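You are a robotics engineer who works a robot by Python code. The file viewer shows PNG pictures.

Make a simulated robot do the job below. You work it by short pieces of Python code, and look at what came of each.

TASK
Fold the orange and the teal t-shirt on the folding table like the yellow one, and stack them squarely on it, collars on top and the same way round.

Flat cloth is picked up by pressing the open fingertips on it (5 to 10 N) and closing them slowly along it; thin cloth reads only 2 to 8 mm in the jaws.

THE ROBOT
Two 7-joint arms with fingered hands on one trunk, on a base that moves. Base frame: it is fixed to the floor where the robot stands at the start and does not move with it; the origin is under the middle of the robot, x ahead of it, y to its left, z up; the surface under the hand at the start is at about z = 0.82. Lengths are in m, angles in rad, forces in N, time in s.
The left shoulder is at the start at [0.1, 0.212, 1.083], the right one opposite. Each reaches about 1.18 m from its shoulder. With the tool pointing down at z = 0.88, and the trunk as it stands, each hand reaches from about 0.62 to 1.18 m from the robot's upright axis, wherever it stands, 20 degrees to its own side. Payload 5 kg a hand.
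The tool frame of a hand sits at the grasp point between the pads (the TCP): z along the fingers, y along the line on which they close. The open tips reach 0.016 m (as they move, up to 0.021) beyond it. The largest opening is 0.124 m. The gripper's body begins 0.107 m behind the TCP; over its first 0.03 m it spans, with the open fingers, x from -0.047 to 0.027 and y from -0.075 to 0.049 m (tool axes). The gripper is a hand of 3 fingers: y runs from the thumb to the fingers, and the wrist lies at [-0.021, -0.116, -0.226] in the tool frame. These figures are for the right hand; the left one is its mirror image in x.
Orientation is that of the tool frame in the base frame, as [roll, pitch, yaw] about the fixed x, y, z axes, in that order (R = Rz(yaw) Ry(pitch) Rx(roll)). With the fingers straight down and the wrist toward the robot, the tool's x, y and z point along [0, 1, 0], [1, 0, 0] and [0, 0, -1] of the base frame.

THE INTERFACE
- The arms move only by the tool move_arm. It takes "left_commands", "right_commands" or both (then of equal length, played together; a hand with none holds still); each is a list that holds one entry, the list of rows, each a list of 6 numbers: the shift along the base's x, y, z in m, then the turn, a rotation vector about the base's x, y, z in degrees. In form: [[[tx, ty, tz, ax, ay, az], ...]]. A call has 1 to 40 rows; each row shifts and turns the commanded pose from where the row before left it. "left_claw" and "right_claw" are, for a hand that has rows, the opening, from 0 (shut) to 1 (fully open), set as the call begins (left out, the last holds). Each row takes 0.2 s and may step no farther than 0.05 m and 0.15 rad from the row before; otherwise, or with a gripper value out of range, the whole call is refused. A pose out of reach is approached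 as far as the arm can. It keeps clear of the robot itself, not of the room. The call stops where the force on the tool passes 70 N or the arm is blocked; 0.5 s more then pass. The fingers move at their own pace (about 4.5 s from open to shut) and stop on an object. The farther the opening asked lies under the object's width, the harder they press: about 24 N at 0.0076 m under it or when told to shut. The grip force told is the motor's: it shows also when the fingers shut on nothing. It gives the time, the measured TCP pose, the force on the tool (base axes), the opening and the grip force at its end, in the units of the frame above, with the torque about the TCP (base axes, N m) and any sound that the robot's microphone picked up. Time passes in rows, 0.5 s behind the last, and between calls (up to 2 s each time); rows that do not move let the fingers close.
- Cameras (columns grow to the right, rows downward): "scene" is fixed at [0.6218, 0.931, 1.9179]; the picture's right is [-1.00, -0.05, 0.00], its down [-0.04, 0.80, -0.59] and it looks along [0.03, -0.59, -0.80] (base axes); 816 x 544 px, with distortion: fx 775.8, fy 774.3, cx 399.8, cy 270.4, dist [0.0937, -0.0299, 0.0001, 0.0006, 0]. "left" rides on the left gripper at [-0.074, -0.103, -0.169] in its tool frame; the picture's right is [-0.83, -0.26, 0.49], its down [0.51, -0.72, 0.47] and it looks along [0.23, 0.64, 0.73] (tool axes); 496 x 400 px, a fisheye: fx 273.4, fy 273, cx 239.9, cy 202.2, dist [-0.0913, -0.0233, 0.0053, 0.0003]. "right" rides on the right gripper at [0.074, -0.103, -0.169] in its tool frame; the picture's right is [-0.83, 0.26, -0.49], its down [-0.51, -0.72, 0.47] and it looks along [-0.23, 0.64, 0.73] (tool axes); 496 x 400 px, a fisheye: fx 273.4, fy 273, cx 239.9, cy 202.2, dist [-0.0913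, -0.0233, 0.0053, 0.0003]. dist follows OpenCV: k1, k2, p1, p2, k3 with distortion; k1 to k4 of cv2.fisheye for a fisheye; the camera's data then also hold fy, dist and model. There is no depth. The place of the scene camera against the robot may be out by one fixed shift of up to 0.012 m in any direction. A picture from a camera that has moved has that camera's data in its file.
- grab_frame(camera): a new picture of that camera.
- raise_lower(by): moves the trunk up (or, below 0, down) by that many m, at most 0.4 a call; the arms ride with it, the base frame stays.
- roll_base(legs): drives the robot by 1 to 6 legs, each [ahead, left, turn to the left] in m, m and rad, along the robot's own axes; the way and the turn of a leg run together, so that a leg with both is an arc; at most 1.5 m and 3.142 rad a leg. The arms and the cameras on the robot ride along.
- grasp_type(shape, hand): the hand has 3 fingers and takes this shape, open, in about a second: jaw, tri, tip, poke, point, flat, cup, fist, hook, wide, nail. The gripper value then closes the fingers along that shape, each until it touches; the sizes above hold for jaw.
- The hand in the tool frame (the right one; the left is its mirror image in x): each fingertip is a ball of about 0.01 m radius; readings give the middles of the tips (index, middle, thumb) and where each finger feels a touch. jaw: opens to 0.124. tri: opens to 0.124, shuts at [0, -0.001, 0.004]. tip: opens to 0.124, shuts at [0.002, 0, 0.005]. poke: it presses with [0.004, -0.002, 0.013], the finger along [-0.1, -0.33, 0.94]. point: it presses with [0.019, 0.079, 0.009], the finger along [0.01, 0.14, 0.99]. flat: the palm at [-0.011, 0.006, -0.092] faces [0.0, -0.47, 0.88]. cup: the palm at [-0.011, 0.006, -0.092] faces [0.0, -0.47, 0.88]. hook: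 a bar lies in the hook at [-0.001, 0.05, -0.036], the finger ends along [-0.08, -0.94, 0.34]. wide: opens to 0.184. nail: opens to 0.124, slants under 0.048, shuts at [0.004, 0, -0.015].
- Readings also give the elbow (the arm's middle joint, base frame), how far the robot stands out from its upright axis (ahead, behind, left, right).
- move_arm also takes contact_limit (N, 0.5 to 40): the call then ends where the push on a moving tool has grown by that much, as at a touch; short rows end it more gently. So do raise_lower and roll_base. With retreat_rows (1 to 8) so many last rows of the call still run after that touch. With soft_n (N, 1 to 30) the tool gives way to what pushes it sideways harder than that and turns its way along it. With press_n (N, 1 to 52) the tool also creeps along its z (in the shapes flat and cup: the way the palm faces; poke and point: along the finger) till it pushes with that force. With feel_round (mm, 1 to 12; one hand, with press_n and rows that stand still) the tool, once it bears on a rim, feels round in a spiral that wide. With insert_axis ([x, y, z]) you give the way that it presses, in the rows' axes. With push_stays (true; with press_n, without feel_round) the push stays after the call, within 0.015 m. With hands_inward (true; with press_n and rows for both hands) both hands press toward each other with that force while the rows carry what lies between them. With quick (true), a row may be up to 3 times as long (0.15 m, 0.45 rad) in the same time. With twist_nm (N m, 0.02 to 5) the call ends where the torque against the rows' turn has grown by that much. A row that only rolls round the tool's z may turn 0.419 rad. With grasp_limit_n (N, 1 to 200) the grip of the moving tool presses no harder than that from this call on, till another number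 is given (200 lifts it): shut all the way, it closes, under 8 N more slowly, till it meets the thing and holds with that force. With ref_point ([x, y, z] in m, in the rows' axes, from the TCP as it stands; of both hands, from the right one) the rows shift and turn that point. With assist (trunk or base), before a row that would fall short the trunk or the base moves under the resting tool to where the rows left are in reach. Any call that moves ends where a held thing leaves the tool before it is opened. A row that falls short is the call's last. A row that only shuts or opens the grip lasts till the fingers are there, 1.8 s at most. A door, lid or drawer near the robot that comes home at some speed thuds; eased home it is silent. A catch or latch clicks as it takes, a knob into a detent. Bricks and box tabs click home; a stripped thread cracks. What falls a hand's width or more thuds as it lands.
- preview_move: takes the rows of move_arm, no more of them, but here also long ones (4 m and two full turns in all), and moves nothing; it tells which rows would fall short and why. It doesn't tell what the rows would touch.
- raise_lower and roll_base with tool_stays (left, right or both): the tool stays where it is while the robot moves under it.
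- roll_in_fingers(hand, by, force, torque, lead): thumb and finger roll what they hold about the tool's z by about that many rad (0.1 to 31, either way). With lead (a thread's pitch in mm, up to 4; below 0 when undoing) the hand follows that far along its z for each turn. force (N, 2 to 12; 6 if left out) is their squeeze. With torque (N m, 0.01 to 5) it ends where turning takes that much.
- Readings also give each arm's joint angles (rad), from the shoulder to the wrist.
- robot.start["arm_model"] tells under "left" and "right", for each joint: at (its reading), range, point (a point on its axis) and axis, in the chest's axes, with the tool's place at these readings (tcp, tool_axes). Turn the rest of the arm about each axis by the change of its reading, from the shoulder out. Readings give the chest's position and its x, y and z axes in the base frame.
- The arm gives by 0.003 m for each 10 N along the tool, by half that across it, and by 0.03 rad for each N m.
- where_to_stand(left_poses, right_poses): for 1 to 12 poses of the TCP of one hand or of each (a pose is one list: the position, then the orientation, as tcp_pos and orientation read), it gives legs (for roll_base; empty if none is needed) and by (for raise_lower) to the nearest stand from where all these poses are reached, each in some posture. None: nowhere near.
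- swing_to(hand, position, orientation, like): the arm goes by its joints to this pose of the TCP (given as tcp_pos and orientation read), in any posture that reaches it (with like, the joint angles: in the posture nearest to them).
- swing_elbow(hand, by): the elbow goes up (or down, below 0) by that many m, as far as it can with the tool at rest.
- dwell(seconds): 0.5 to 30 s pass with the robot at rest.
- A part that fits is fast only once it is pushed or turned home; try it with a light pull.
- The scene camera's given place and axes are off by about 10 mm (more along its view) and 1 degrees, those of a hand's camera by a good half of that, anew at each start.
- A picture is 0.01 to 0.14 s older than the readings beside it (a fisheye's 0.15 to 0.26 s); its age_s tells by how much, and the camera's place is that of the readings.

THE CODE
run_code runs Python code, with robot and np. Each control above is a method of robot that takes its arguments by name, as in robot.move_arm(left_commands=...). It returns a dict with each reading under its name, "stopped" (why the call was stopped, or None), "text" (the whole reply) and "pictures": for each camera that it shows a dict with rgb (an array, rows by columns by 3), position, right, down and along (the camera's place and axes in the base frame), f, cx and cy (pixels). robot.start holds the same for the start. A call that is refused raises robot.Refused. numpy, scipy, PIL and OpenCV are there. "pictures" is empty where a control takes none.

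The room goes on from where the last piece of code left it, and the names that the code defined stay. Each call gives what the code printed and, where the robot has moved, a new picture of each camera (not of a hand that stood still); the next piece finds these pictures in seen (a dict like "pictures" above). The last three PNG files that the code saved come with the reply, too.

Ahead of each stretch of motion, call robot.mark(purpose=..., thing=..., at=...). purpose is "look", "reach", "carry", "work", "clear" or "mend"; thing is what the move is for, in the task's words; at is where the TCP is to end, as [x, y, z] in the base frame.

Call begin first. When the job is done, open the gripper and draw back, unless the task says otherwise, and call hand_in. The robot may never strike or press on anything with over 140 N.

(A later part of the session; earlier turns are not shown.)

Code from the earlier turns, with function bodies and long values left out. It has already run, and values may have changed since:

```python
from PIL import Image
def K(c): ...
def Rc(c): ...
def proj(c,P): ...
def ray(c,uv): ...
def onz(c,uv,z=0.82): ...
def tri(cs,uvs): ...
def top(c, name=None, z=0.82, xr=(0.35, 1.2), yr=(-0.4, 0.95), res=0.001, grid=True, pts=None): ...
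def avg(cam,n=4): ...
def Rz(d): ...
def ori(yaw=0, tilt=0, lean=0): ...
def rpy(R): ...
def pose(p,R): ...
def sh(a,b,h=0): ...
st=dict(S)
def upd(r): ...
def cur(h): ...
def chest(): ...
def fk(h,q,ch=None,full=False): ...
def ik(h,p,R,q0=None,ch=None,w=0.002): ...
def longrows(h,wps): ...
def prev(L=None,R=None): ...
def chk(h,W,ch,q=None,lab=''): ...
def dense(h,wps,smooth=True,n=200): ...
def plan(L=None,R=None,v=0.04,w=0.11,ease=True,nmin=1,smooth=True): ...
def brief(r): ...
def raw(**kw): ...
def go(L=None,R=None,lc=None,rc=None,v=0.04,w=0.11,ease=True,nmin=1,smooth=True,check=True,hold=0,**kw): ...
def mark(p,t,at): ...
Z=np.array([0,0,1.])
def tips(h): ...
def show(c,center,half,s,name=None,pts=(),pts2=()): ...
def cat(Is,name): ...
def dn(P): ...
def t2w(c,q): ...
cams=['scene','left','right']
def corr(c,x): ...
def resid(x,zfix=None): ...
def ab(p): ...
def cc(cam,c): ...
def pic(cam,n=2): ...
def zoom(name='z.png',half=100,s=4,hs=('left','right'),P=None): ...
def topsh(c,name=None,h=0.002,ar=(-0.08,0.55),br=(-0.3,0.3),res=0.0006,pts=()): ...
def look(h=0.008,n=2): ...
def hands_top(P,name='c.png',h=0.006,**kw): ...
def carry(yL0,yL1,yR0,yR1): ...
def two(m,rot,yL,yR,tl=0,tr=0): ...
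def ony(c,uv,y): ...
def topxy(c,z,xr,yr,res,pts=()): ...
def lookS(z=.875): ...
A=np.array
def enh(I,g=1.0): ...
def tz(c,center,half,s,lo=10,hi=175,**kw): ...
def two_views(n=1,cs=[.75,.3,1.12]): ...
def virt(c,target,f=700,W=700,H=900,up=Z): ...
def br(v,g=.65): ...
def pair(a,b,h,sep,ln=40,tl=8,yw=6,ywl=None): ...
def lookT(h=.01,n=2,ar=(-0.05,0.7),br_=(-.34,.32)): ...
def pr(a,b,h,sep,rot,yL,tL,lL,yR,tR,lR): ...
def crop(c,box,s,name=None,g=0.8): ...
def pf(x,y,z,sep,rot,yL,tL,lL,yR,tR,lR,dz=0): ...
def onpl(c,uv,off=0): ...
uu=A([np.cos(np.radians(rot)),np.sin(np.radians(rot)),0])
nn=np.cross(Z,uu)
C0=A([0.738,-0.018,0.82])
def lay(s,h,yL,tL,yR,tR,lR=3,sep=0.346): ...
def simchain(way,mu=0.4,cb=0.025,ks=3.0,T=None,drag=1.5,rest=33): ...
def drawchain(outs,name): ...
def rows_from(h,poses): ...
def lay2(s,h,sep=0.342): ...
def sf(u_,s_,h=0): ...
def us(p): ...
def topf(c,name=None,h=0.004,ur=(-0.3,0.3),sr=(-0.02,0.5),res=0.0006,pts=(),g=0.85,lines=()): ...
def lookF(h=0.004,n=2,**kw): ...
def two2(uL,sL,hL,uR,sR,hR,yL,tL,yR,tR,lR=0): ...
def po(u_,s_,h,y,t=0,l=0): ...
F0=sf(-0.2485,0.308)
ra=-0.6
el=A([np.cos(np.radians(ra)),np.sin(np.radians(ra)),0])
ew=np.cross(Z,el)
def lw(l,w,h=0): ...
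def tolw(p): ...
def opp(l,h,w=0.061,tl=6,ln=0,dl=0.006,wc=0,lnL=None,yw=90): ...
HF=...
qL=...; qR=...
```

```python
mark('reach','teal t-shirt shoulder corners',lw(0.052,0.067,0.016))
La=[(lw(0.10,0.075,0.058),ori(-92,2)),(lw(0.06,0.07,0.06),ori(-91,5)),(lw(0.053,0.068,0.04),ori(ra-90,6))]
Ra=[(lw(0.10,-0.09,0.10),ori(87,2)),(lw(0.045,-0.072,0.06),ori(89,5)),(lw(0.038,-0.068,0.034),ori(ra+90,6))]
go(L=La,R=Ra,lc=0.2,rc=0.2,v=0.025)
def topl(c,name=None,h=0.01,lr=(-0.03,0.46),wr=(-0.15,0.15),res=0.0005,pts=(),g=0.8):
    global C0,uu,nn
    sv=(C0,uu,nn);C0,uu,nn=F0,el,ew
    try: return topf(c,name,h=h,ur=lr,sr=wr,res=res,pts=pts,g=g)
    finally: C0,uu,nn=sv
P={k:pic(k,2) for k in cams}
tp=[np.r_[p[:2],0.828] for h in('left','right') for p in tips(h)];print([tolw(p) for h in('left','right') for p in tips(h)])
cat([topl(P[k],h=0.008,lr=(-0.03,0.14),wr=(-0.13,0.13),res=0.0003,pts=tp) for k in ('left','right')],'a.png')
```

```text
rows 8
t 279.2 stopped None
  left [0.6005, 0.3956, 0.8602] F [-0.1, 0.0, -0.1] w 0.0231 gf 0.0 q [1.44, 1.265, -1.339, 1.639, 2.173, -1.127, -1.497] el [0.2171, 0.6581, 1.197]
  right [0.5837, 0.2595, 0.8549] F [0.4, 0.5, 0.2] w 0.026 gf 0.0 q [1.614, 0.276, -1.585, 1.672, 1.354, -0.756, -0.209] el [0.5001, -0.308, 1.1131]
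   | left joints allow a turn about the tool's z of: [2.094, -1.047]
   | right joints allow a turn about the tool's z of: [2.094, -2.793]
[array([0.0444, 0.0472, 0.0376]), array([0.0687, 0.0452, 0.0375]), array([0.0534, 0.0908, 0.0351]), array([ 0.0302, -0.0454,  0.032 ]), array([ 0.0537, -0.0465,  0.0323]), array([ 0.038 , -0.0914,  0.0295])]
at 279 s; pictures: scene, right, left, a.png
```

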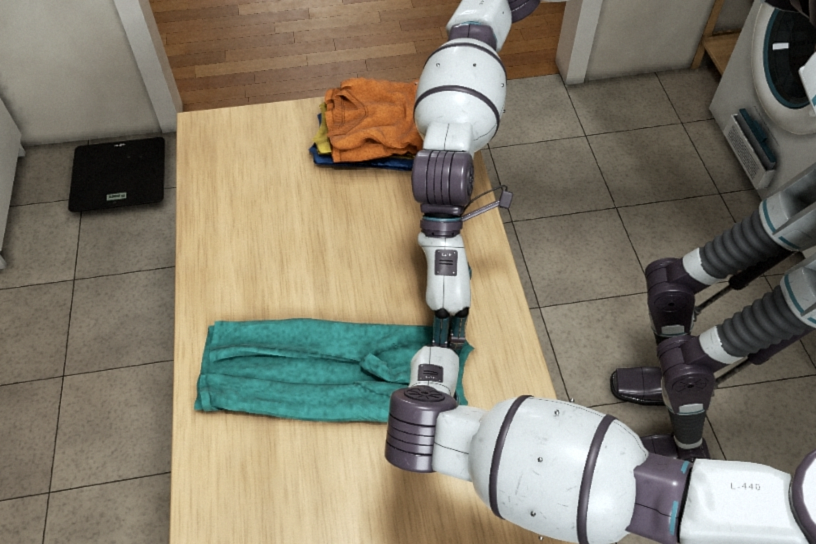

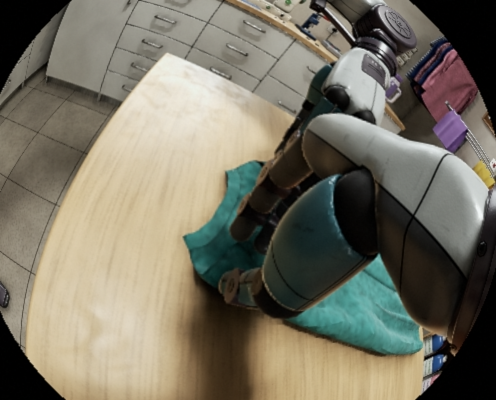

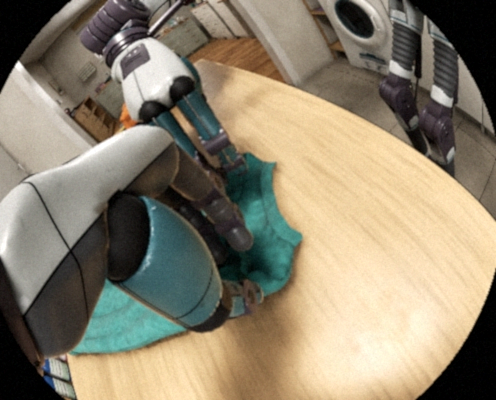

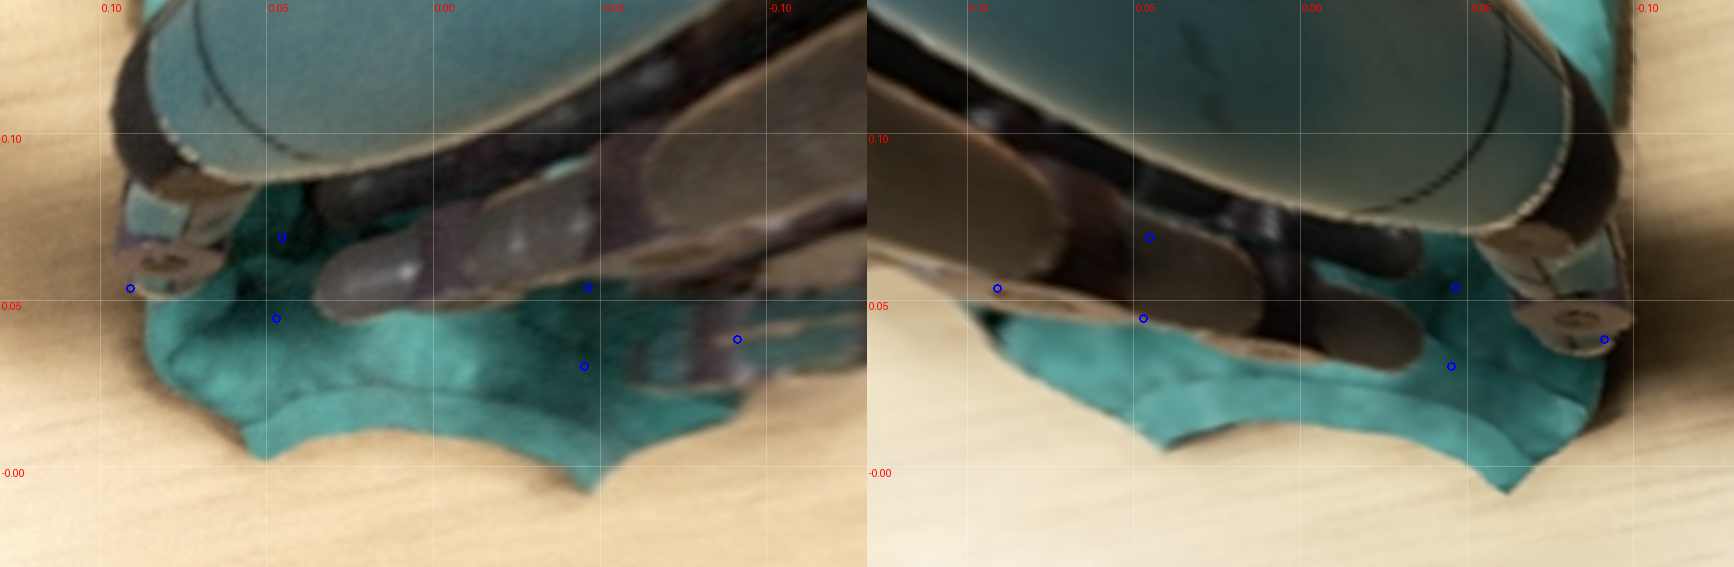

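```python
rR=[list((-0.003*ew+0.004*el)/2)+[0,0,0]]*2+[[0.]*6]*7
rL=[list((0.001*ew-0.005*Z)/2)+[0,0,0]]*2+[[0.]*6]*7
raw(left_commands=[rL],right_commands=[rR],press_n=7)
print([tolw(p) for h in('left','right') for p in tips(h)])
raw(left_commands=[[list(-0.005*ew/5)+[0,0,0]]*5+[[0.]*6]*2],right_commands=[[list(0.005*ew/5)+[0,0,0]]*5+[[0.]*6]*2],left_claw=0,right_claw=0,press_n=7)
print(st['left_fingertips'],st['right_fingertips']);print(tolw(cur('left')[0]),tolw(cur('right')[0]))
P={k:pic(k,2) for k in('left','right')}
cat([crop(P['left'],(190,150,350,330),5,g=0.6),crop(P['right'],(140,150,300,330),5,g=0.6)],'a.png')
```

```text
t 281.5 stopped None
  left [0.6003, 0.3949, 0.8377] F [-0.7, 1.0, 7.5] w 0.0237 gf 0.1 q [1.408, 1.248, -1.339, 1.614, 2.164, -1.108, -1.522] el [0.2219, 0.6542, 1.1882]
  right [0.5878, 0.2586, 0.8373] F [1.1, -1.2, 6.8] w 0.0268 gf 0.1 q [1.593, 0.269, -1.59, 1.639, 1.354, -0.749, -0.239] el [0.4969, -0.3041, 1.1041]
   | left_mean force: [-0.11, 0.49, 2.85]
   | left_touch: [-, -, [-0.0046, -0.0285, 0.0166]]
   | right_mean force: [0.65, -0.43, 3.25]
   | right_touch: [-, -, [0.0038, -0.0268, 0.0163]]
   | left joints allow a turn about the tool's z of: [2.094, -0.873]
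   | right joints allow a turn about the tool's z of: [2.094, -2.793]
[array([0.0442, 0.0465, 0.015 ]), array([0.0685, 0.0445, 0.0148]), array([0.0532, 0.0901, 0.0127]), array([ 0.0343, -0.0463,  0.0143]), array([ 0.0579, -0.0471,  0.0157]), array([ 0.0422, -0.0922,  0.012 ])]
t 284.4 stopped None
  left [0.6002, 0.39, 0.8363] F [-0.1, 1.8, 6.1] w 0.0 gf 23.8 q [1.401, 1.246, -1.337, 1.623, 2.164, -1.098, -1.518] el [0.2219, 0.6541, 1.186]
  right [0.5877, 0.2634, 0.835] F [1.3, -1.3, 6.3] w 0.0047 gf 23.9 q [1.587, 0.262, -1.588, 1.632, 1.351, -0.742, -0.243] el [0.497, -0.301, 1.1001]
   | left_mean force: [0.07, 1.68, 5.86]
   | right_mean force: [0.93, -1.58, 7.12]
   | left joints allow a turn about the tool's z of: [2.094, -0.873]
   | right joints allow a turn about the tool's z of: [2.967, -2.793]
[[-0.005, 0.0056, 0.005], [0.0153, 0.007, 0.0042], [0.0074, -0.0109, 0.0031]] [[0.0088, 0.011, 0.0047], [-0.0154, 0.0071, 0.0014], [0.0008, -0.006, 0.0006]]
[0.0528 0.0621 0.0163] [ 0.0416 -0.0646  0.015 ]
at 284 s; pictures: scene, right, left, a.png
```

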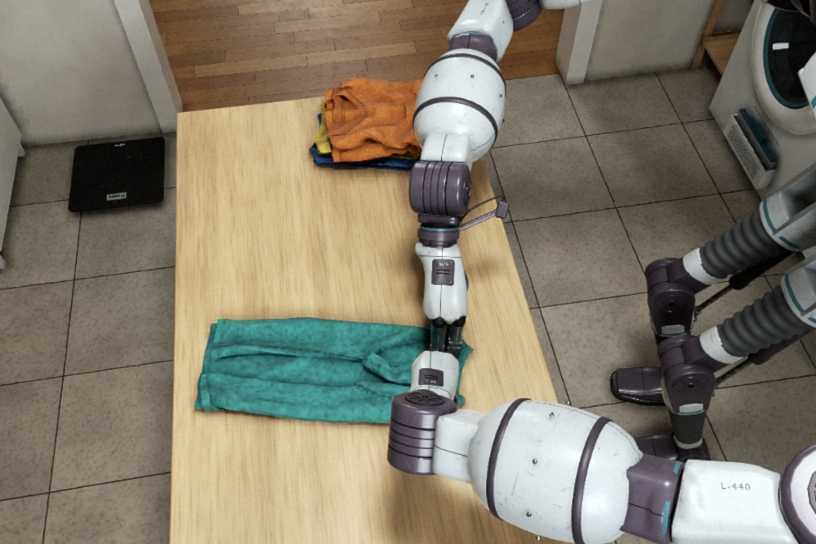

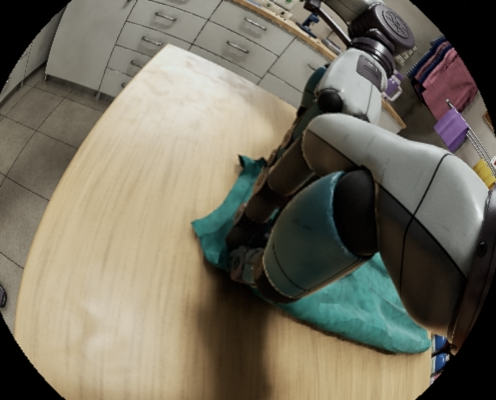

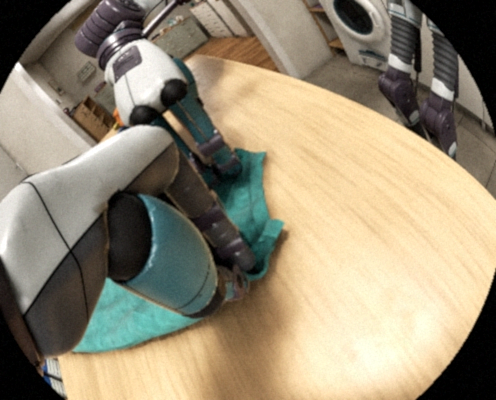

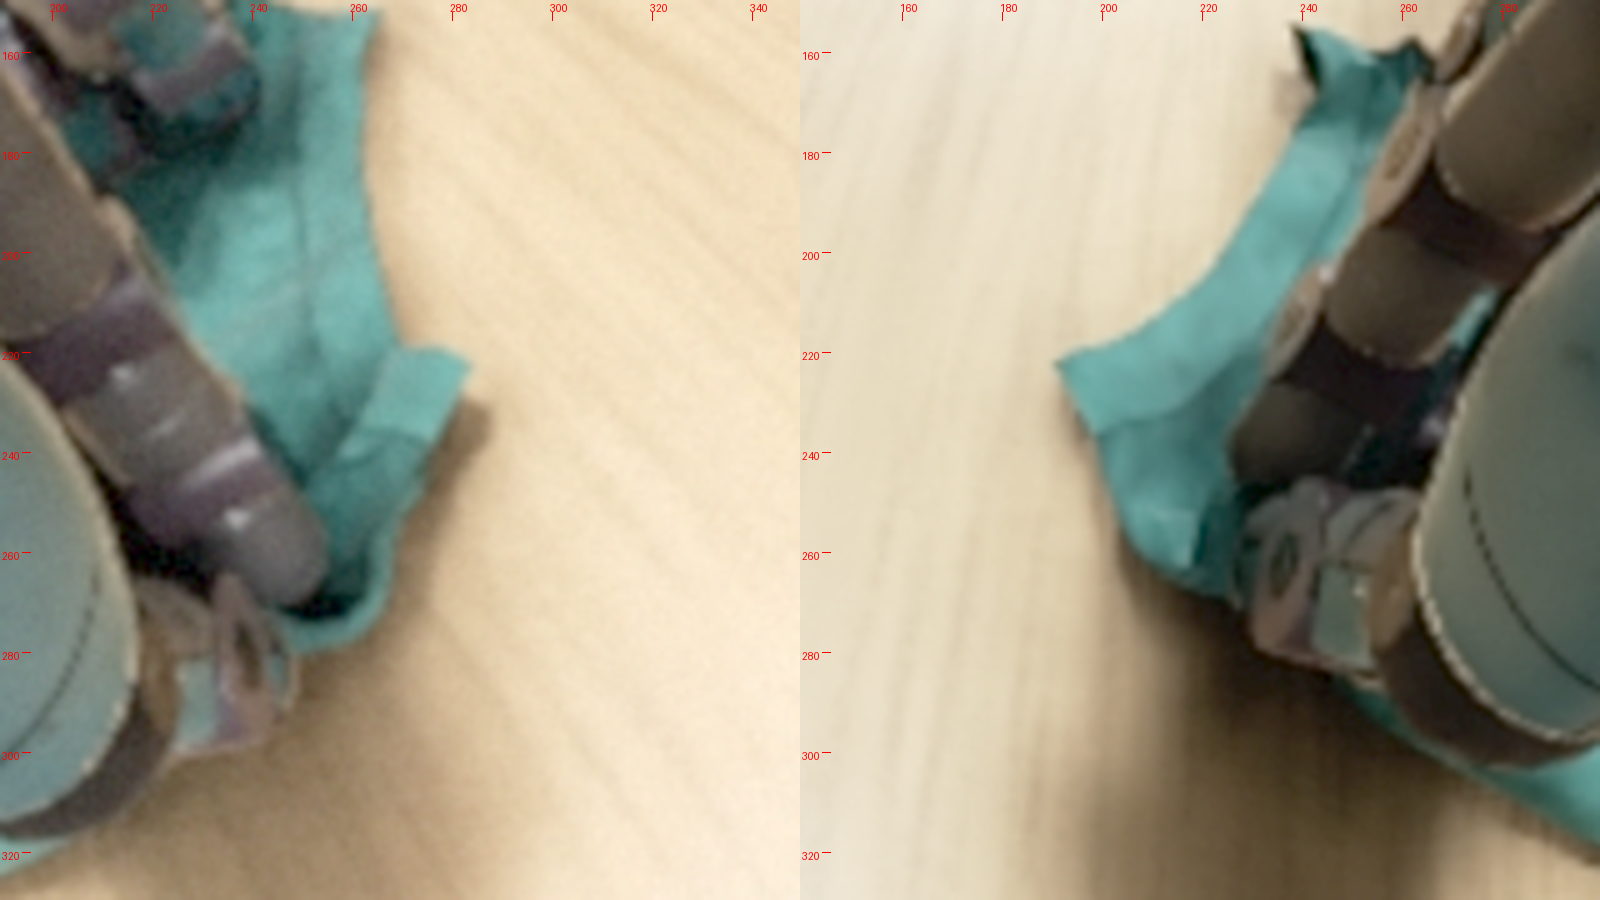

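```python
mark('work','teal t-shirt (half fold, collar onto the hem)',lw(0.383,0.062,0.05))
HF=[opp(0.056,0.058,w=0.0635,dl=0.005,wc=-0.001),opp(0.105,0.112,w=0.0635,dl=0.004,wc=-0.001),opp(0.185,0.142,w=0.0635,ln=2,dl=0.002,wc=-0.001),opp(0.245,0.14,w=0.0635,ln=6,dl=0.001,wc=0)]
go(L=[w[0] for w in HF],R=[w[1] for w in HF],v=0.024)
P={k:pic(k,2) for k in cams}
crop(P['scene'],(180,270,480,450),4,'a.png')
cat([Image.fromarray(P[k]['rgb']).resize((992,800),Image.BICUBIC) for k in('left','right')],'b.png')
```

```text
rows 14
t 287.7 stopped None
  left [0.7939, 0.3892, 0.9562] F [-0.3, -0.4, -0.2] w 0.0 gf 23.7 q [1.648, 0.946, -1.255, 1.173, 2.114, -1.34, -1.511] el [0.3552, 0.5802, 1.192]
  right [0.7906, 0.2632, 0.9568] F [1.0, -0.1, -0.3] w 0.0044 gf 23.8 q [1.728, 0.117, -1.4, 1.159, 1.651, -0.929, -0.696] el [0.5269, -0.232, 1.169]
   | left joints allow a turn about the tool's z of: [1.745, -4.014]
   | right joints allow a turn about the tool's z of: [3.142, -1.047]
at 288 s; pictures: scene, right, left, a.png, b.png
```

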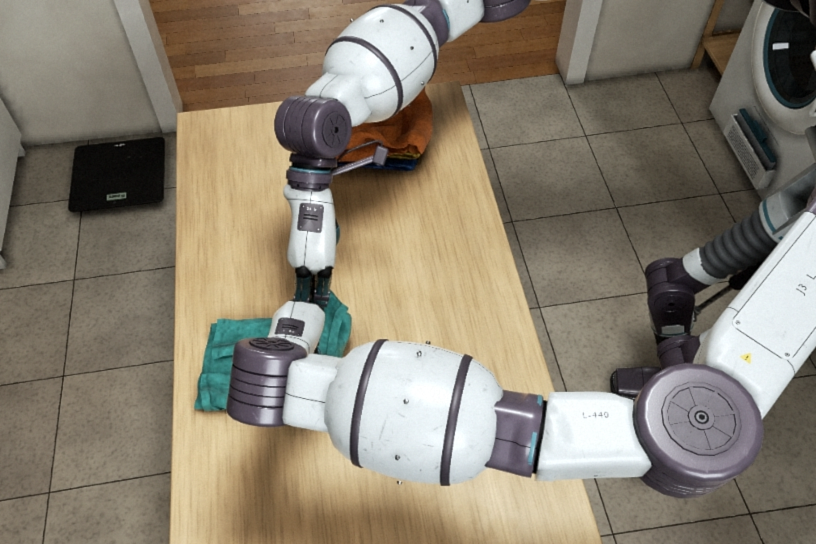

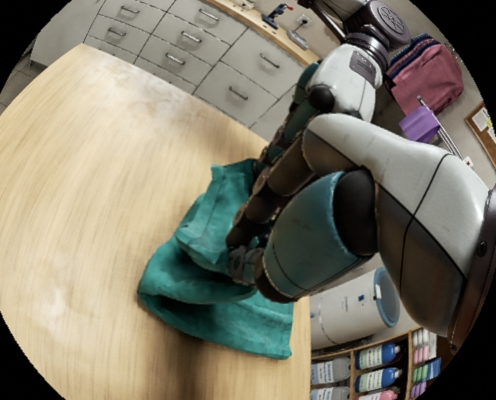

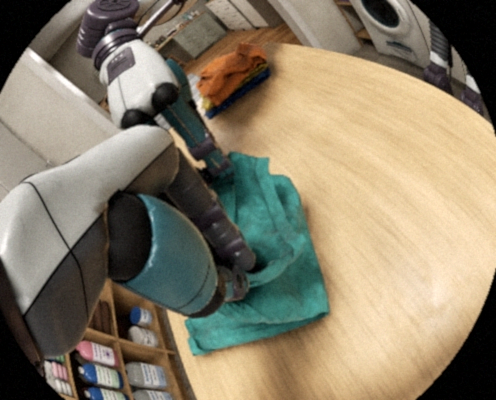

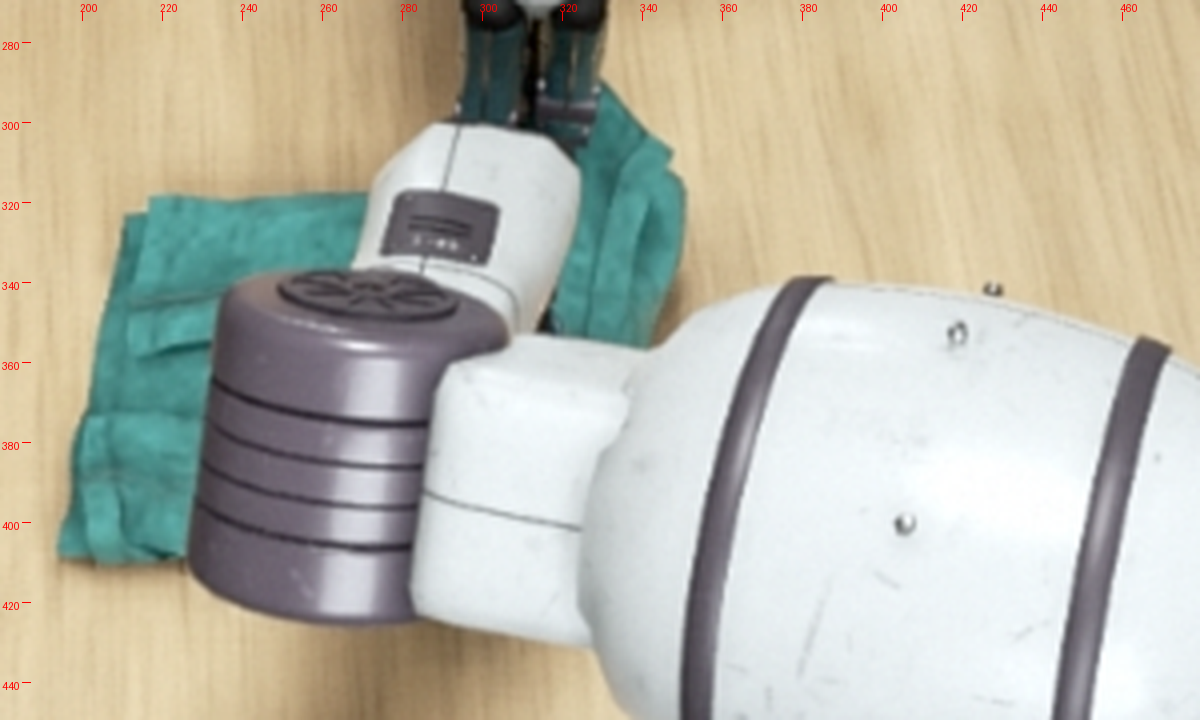

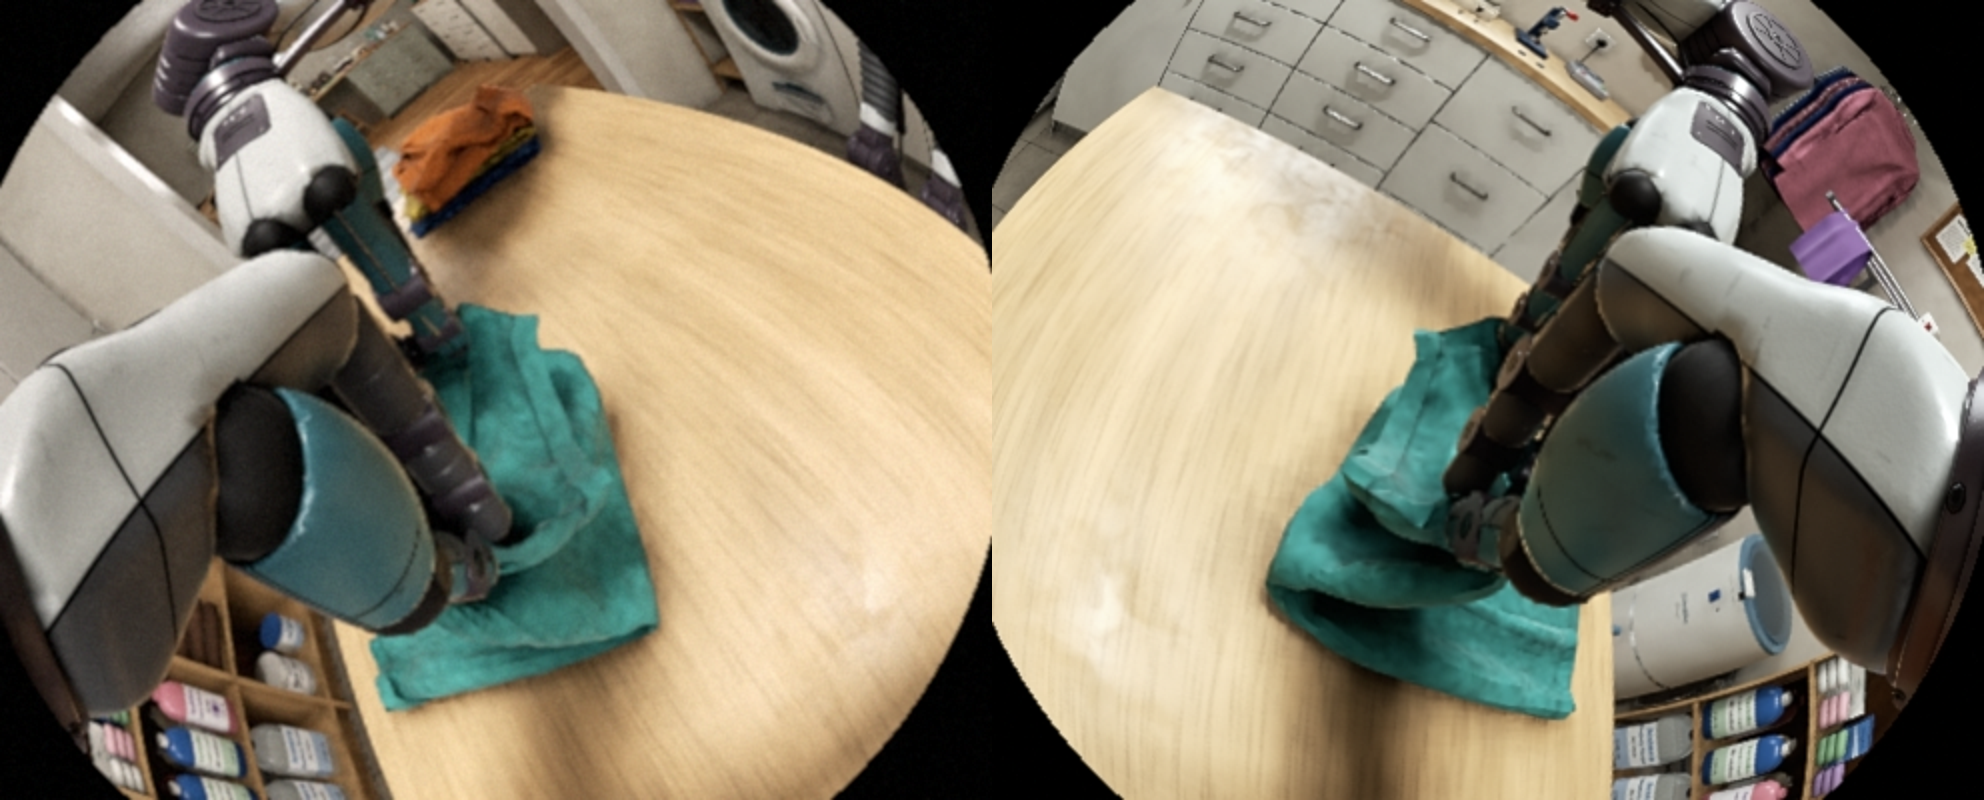

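```python
HF=[opp(0.305,0.108,w=0.0635,ln=7,dl=0.0,wc=0.001),opp(0.345,0.06,w=0.0635,ln=9,dl=0.0,wc=0.001)]
go(L=[w[0] for w in HF],R=[w[1] for w in HF],v=0.02)
def lookL(h=0.015,lr=(0.16,0.47),n=2,res=0.0005):
    P={k:pic(k,n) for k in cams};pts=[cur('left')[0],cur('right')[0]]
    cat([topl(P[k],h=h,lr=lr,wr=(-0.14,0.14),res=res,pts=pts) for k in cams],'a.png')
    cat([crop(P['left'],(150,130,380,390),4,g=0.7),crop(P['right'],(110,130,340,390),4,g=0.7)],'b.png');return P
P=lookL()
```

```text
rows 9
t 290.5 stopped None
  left [0.8922, 0.3896, 0.8804] F [-0.4, -0.1, -0.1] w 0.0 gf 23.7 q [1.653, 0.648, -1.255, 0.621, 2.108, -1.386, -1.813] el [0.4459, 0.4729, 1.163]
  right [0.8904, 0.2626, 0.8799] F [0.7, -0.4, -0.1] w 0.0042 gf 23.6 q [1.693, -0.098, -1.382, 0.6, 1.831, -0.908, -1.154] el [0.5173, -0.1298, 1.1541]
   | left joints allow a turn about the tool's z of: [0.175, -1.047]
   | right joints allow a turn about the tool's z of: [0.524, -0.175]
at 292 s; pictures: scene, right, left, a.png, b.png
```

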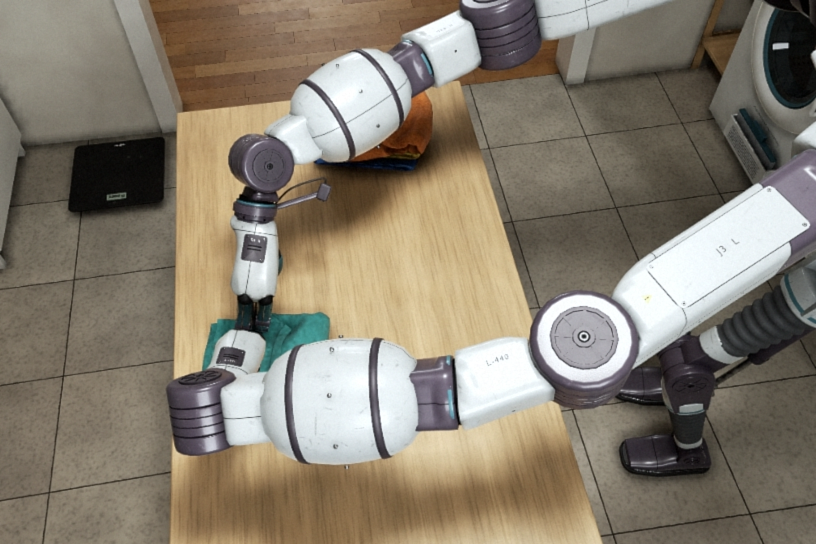

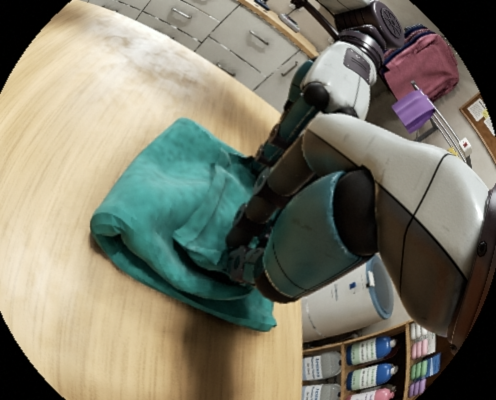

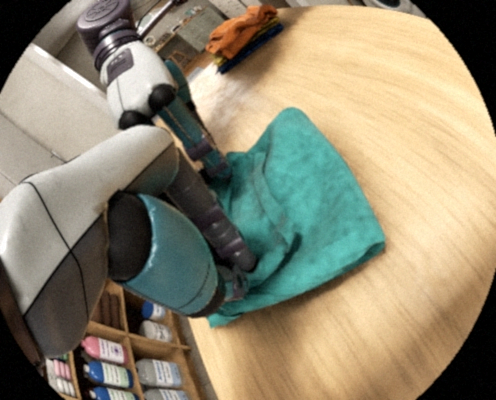

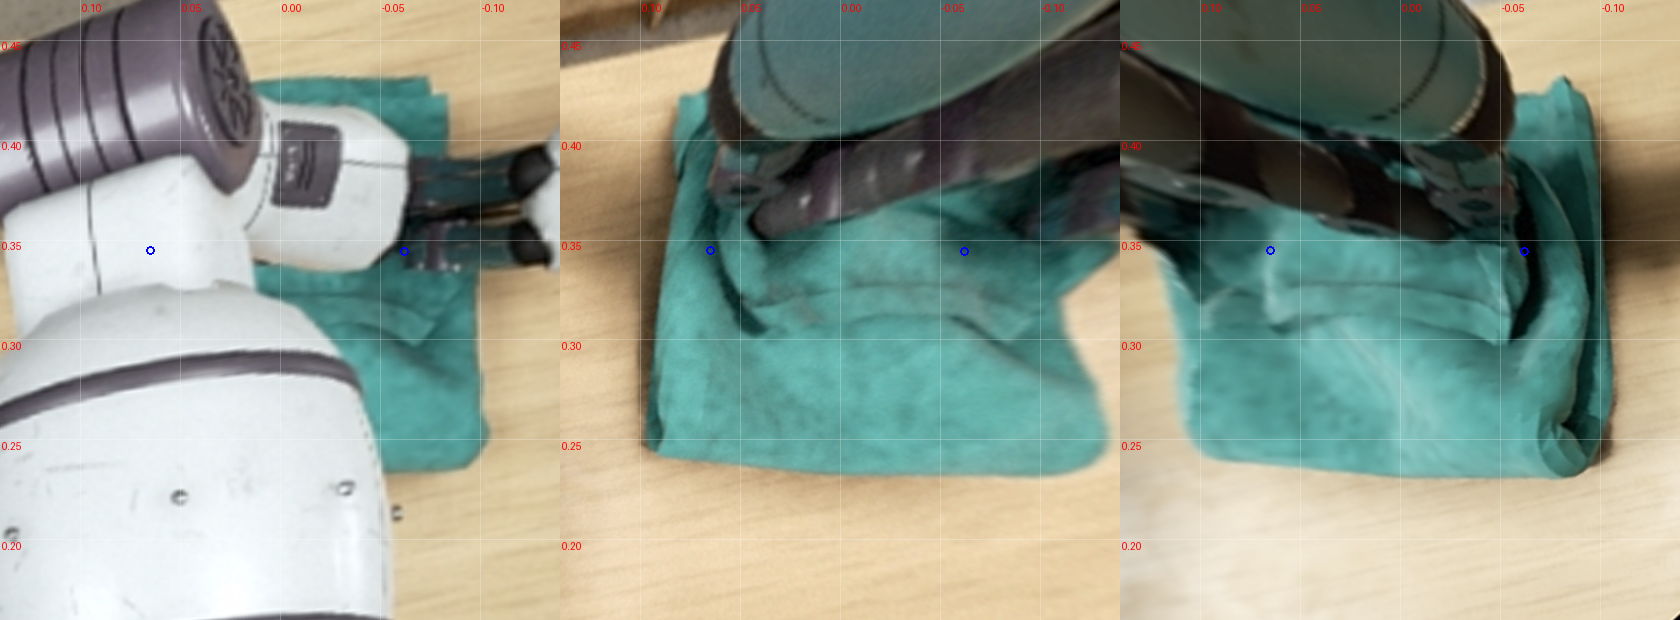

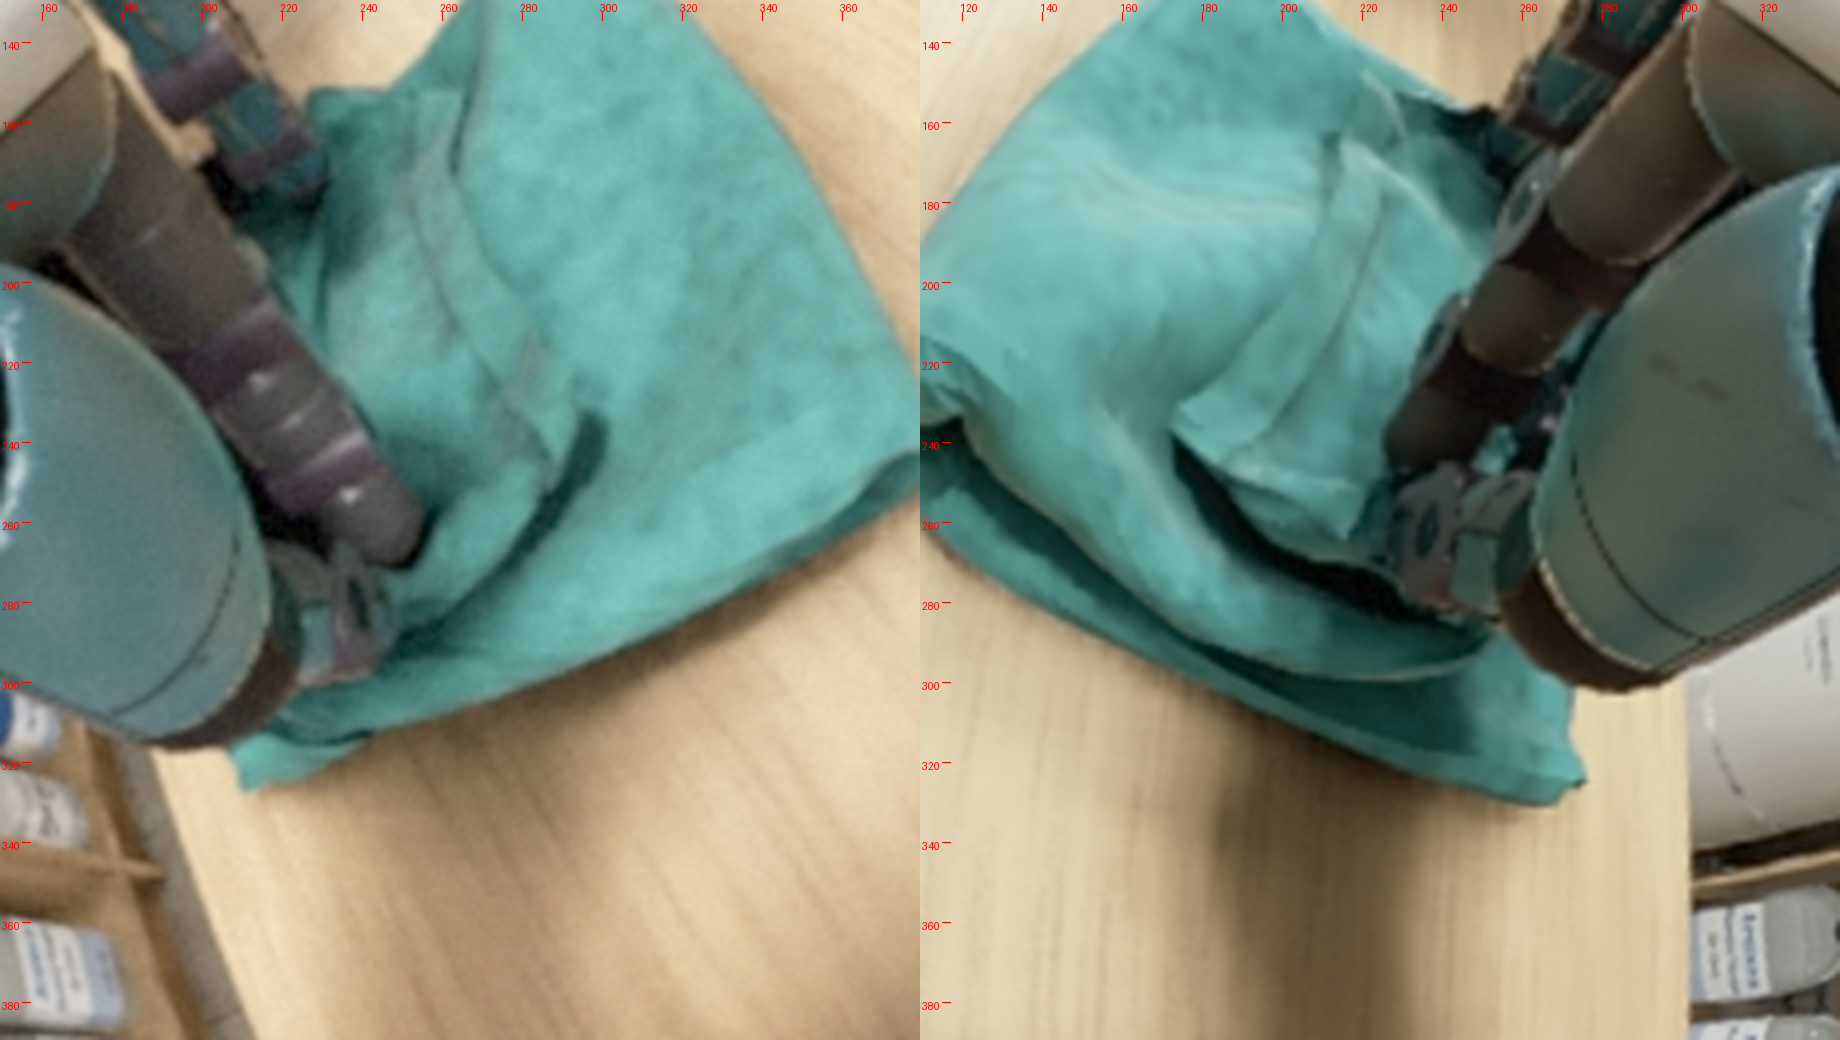

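```python
mark('work','teal t-shirt (turn the collar edge forward)',lw(0.28,0.06,0.06))
a_=opp(0.347,0.064,w=0.066,ln=9,dl=0,wc=0.0)
go(L=[a_[0]],R=[a_[1]],lc=0.2,rc=0.2,nmin=5,ease=False)
HF=[opp(0.335,0.095,w=0.067,ln=10,dl=0.0),opp(0.285,0.09,w=0.067,ln=12,dl=0.0)]
go(L=[w[0] for w in HF],R=[w[1] for w in HF],v=0.022)
P=lookL(h=0.03)
```

```text
rows 5
t 293.6 stopped None
  left [0.8941, 0.3901, 0.8835] F [-0.2, 0.0, -0.3] w 0.0255 gf 0.1 q [1.658, 0.651, -1.257, 0.63, 2.098, -1.379, -1.796] el [0.446, 0.4739, 1.165]
  right [0.8931, 0.2576, 0.8838] F [0.6, -0.4, -0.2] w 0.0242 gf 0.1 q [1.7, -0.094, -1.382, 0.6, 1.826, -0.916, -1.148] el [0.518, -0.132, 1.157]
   | left joints allow a turn about the tool's z of: [0.175, -1.047]
   | right joints allow a turn about the tool's z of: [0.524, -0.175]
rows 6
t 295.3 stopped None
  left [0.8327, 0.3924, 0.9099] F [-0.3, -0.3, -0.2] w 0.0255 gf 0.0 q [1.595, 0.888, -1.246, 1.065, 2.115, -1.246, -1.665] el [0.3698, 0.5619, 1.1701]
  right [0.832, 0.2592, 0.9095] F [0.5, -0.6, -0.3] w 0.0242 gf 0.0 q [1.724, 0.098, -1.497, 1.068, 1.677, -0.771, -0.808] el [0.5261, -0.2231, 1.164]
   | left joints allow a turn about the tool's z of: [1.571, -1.047]
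   | right joints allow a turn about the tool's z of: [0.349, -0.873]
at 295 s; pictures: scene, right, left, a.png, b.png
```

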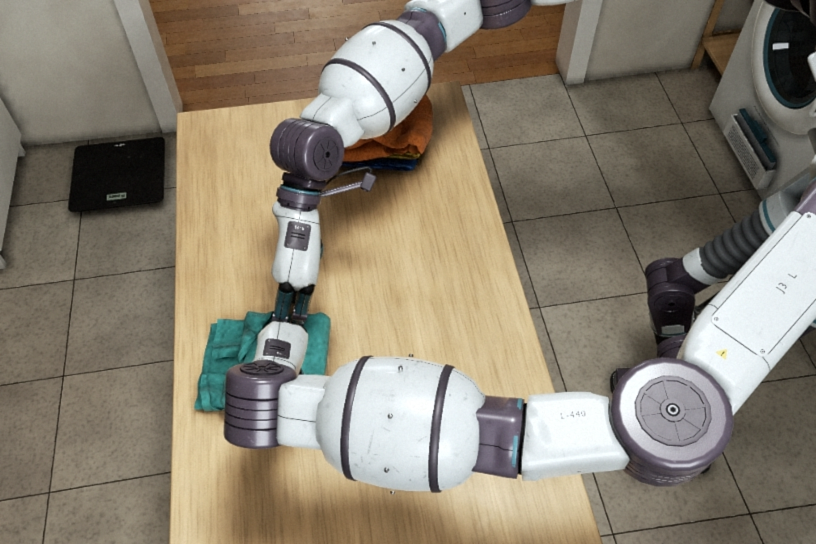

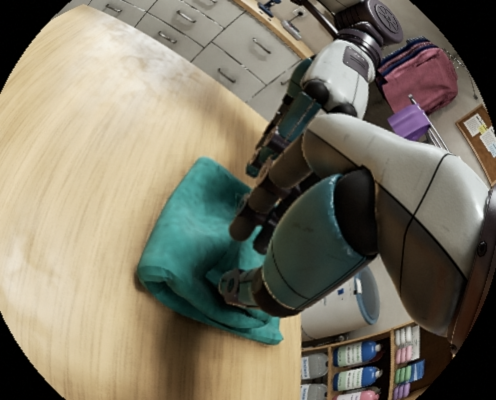

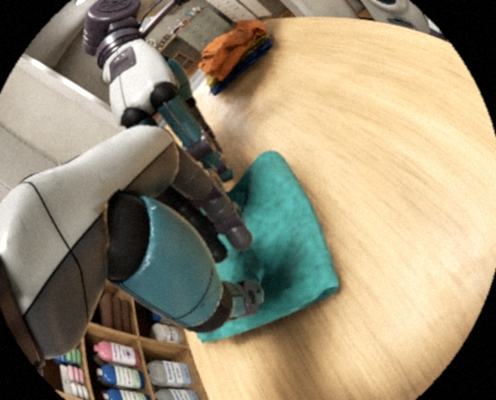

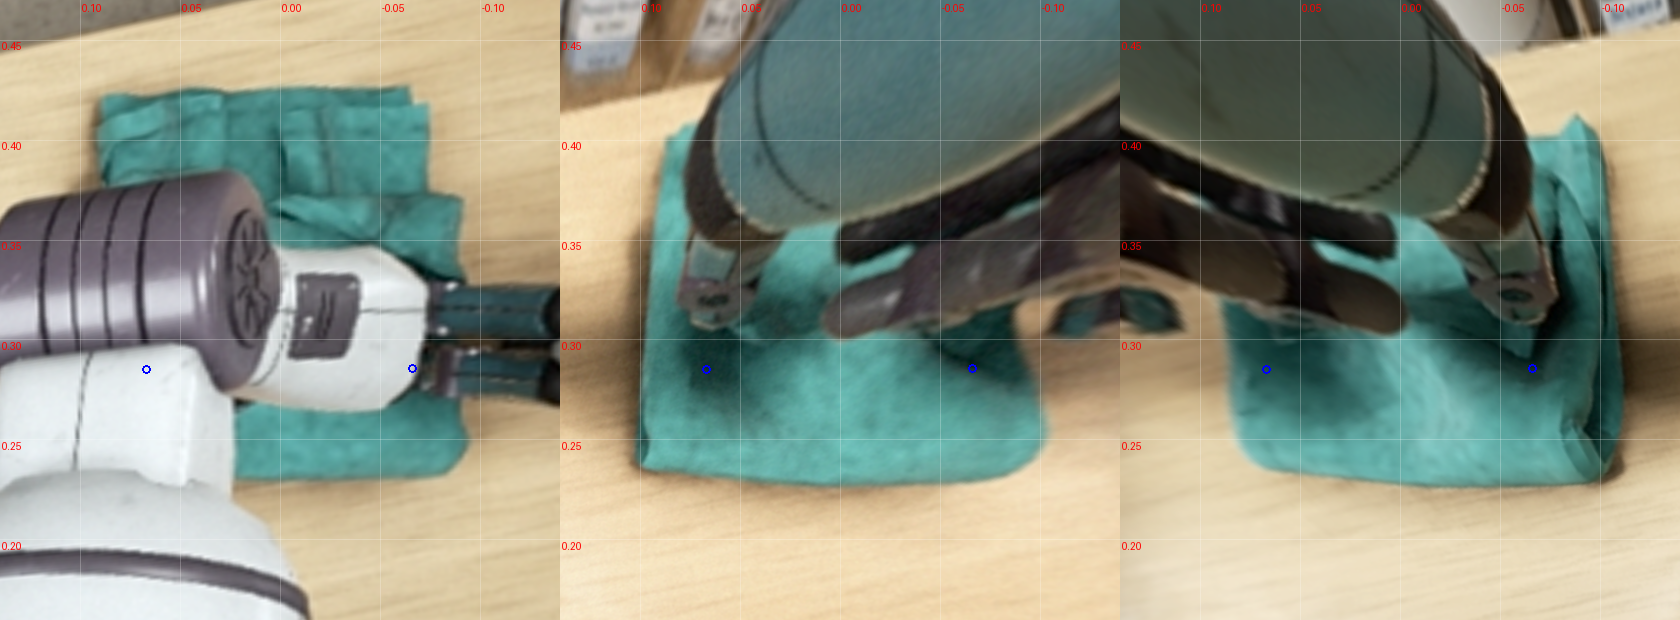

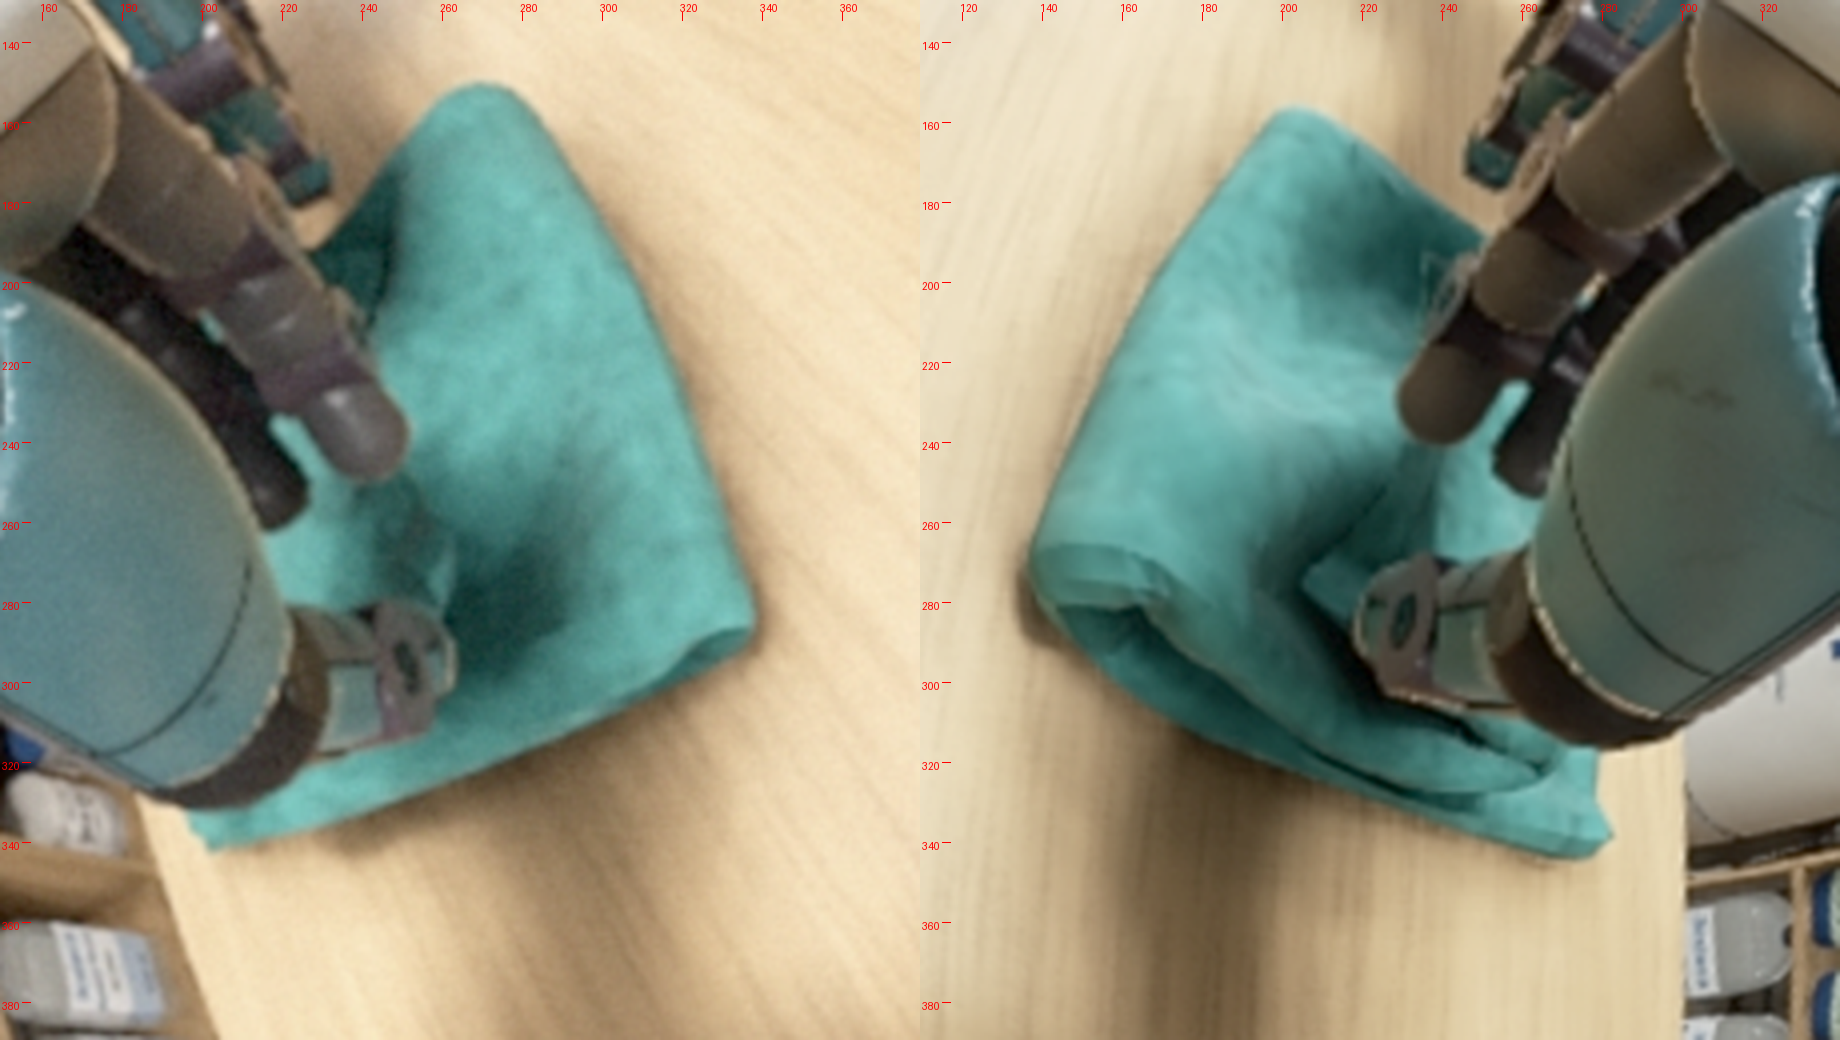

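```python
P={k:pic(k,4) for k in cams}
for h in (0.02,0.03,0.04):
    print(h,'R neck from right cam',tolw(onz(P['right'],(205,274),0.82+h)),np.round(proj(P['left'],np.ravel(onz(P['right'],(205,274),0.82+h)))))
    print(h,'L neck from left cam',tolw(onz(P['left'],(263,276),0.82+h)),np.round(proj(P['right'],np.ravel(onz(P['left'],(263,276),0.82+h)))))
cat([tz(P['left'],lw(0.29,0,0.03),60,7,lo=20,hi=150),tz(P['right'],lw(0.29,0,0.03),60,7,lo=20,hi=150)],'a.png')
tz(P['scene'],lw(0.33,0,0.03),80,6,name='b.png')
```

```text
0.02 R neck from right cam [ 0.2965 -0.0561  0.02  ] [[249. 202.]]
0.02 L neck from left cam [0.307  0.0437 0.02  ] [[232. 210.]]
0.03 R neck from right cam [ 0.2909 -0.0625  0.03  ] [[246. 192.]]
0.03 L neck from left cam [0.3009 0.0501 0.03  ] [[235. 200.]]
0.04 R neck from right cam [ 0.2852 -0.0689  0.04  ] [[242. 182.]]
0.04 L neck from left cam [0.2948 0.0566 0.04  ] [[238. 189.]]
at 295 s; pictures: a.png, b.png
```

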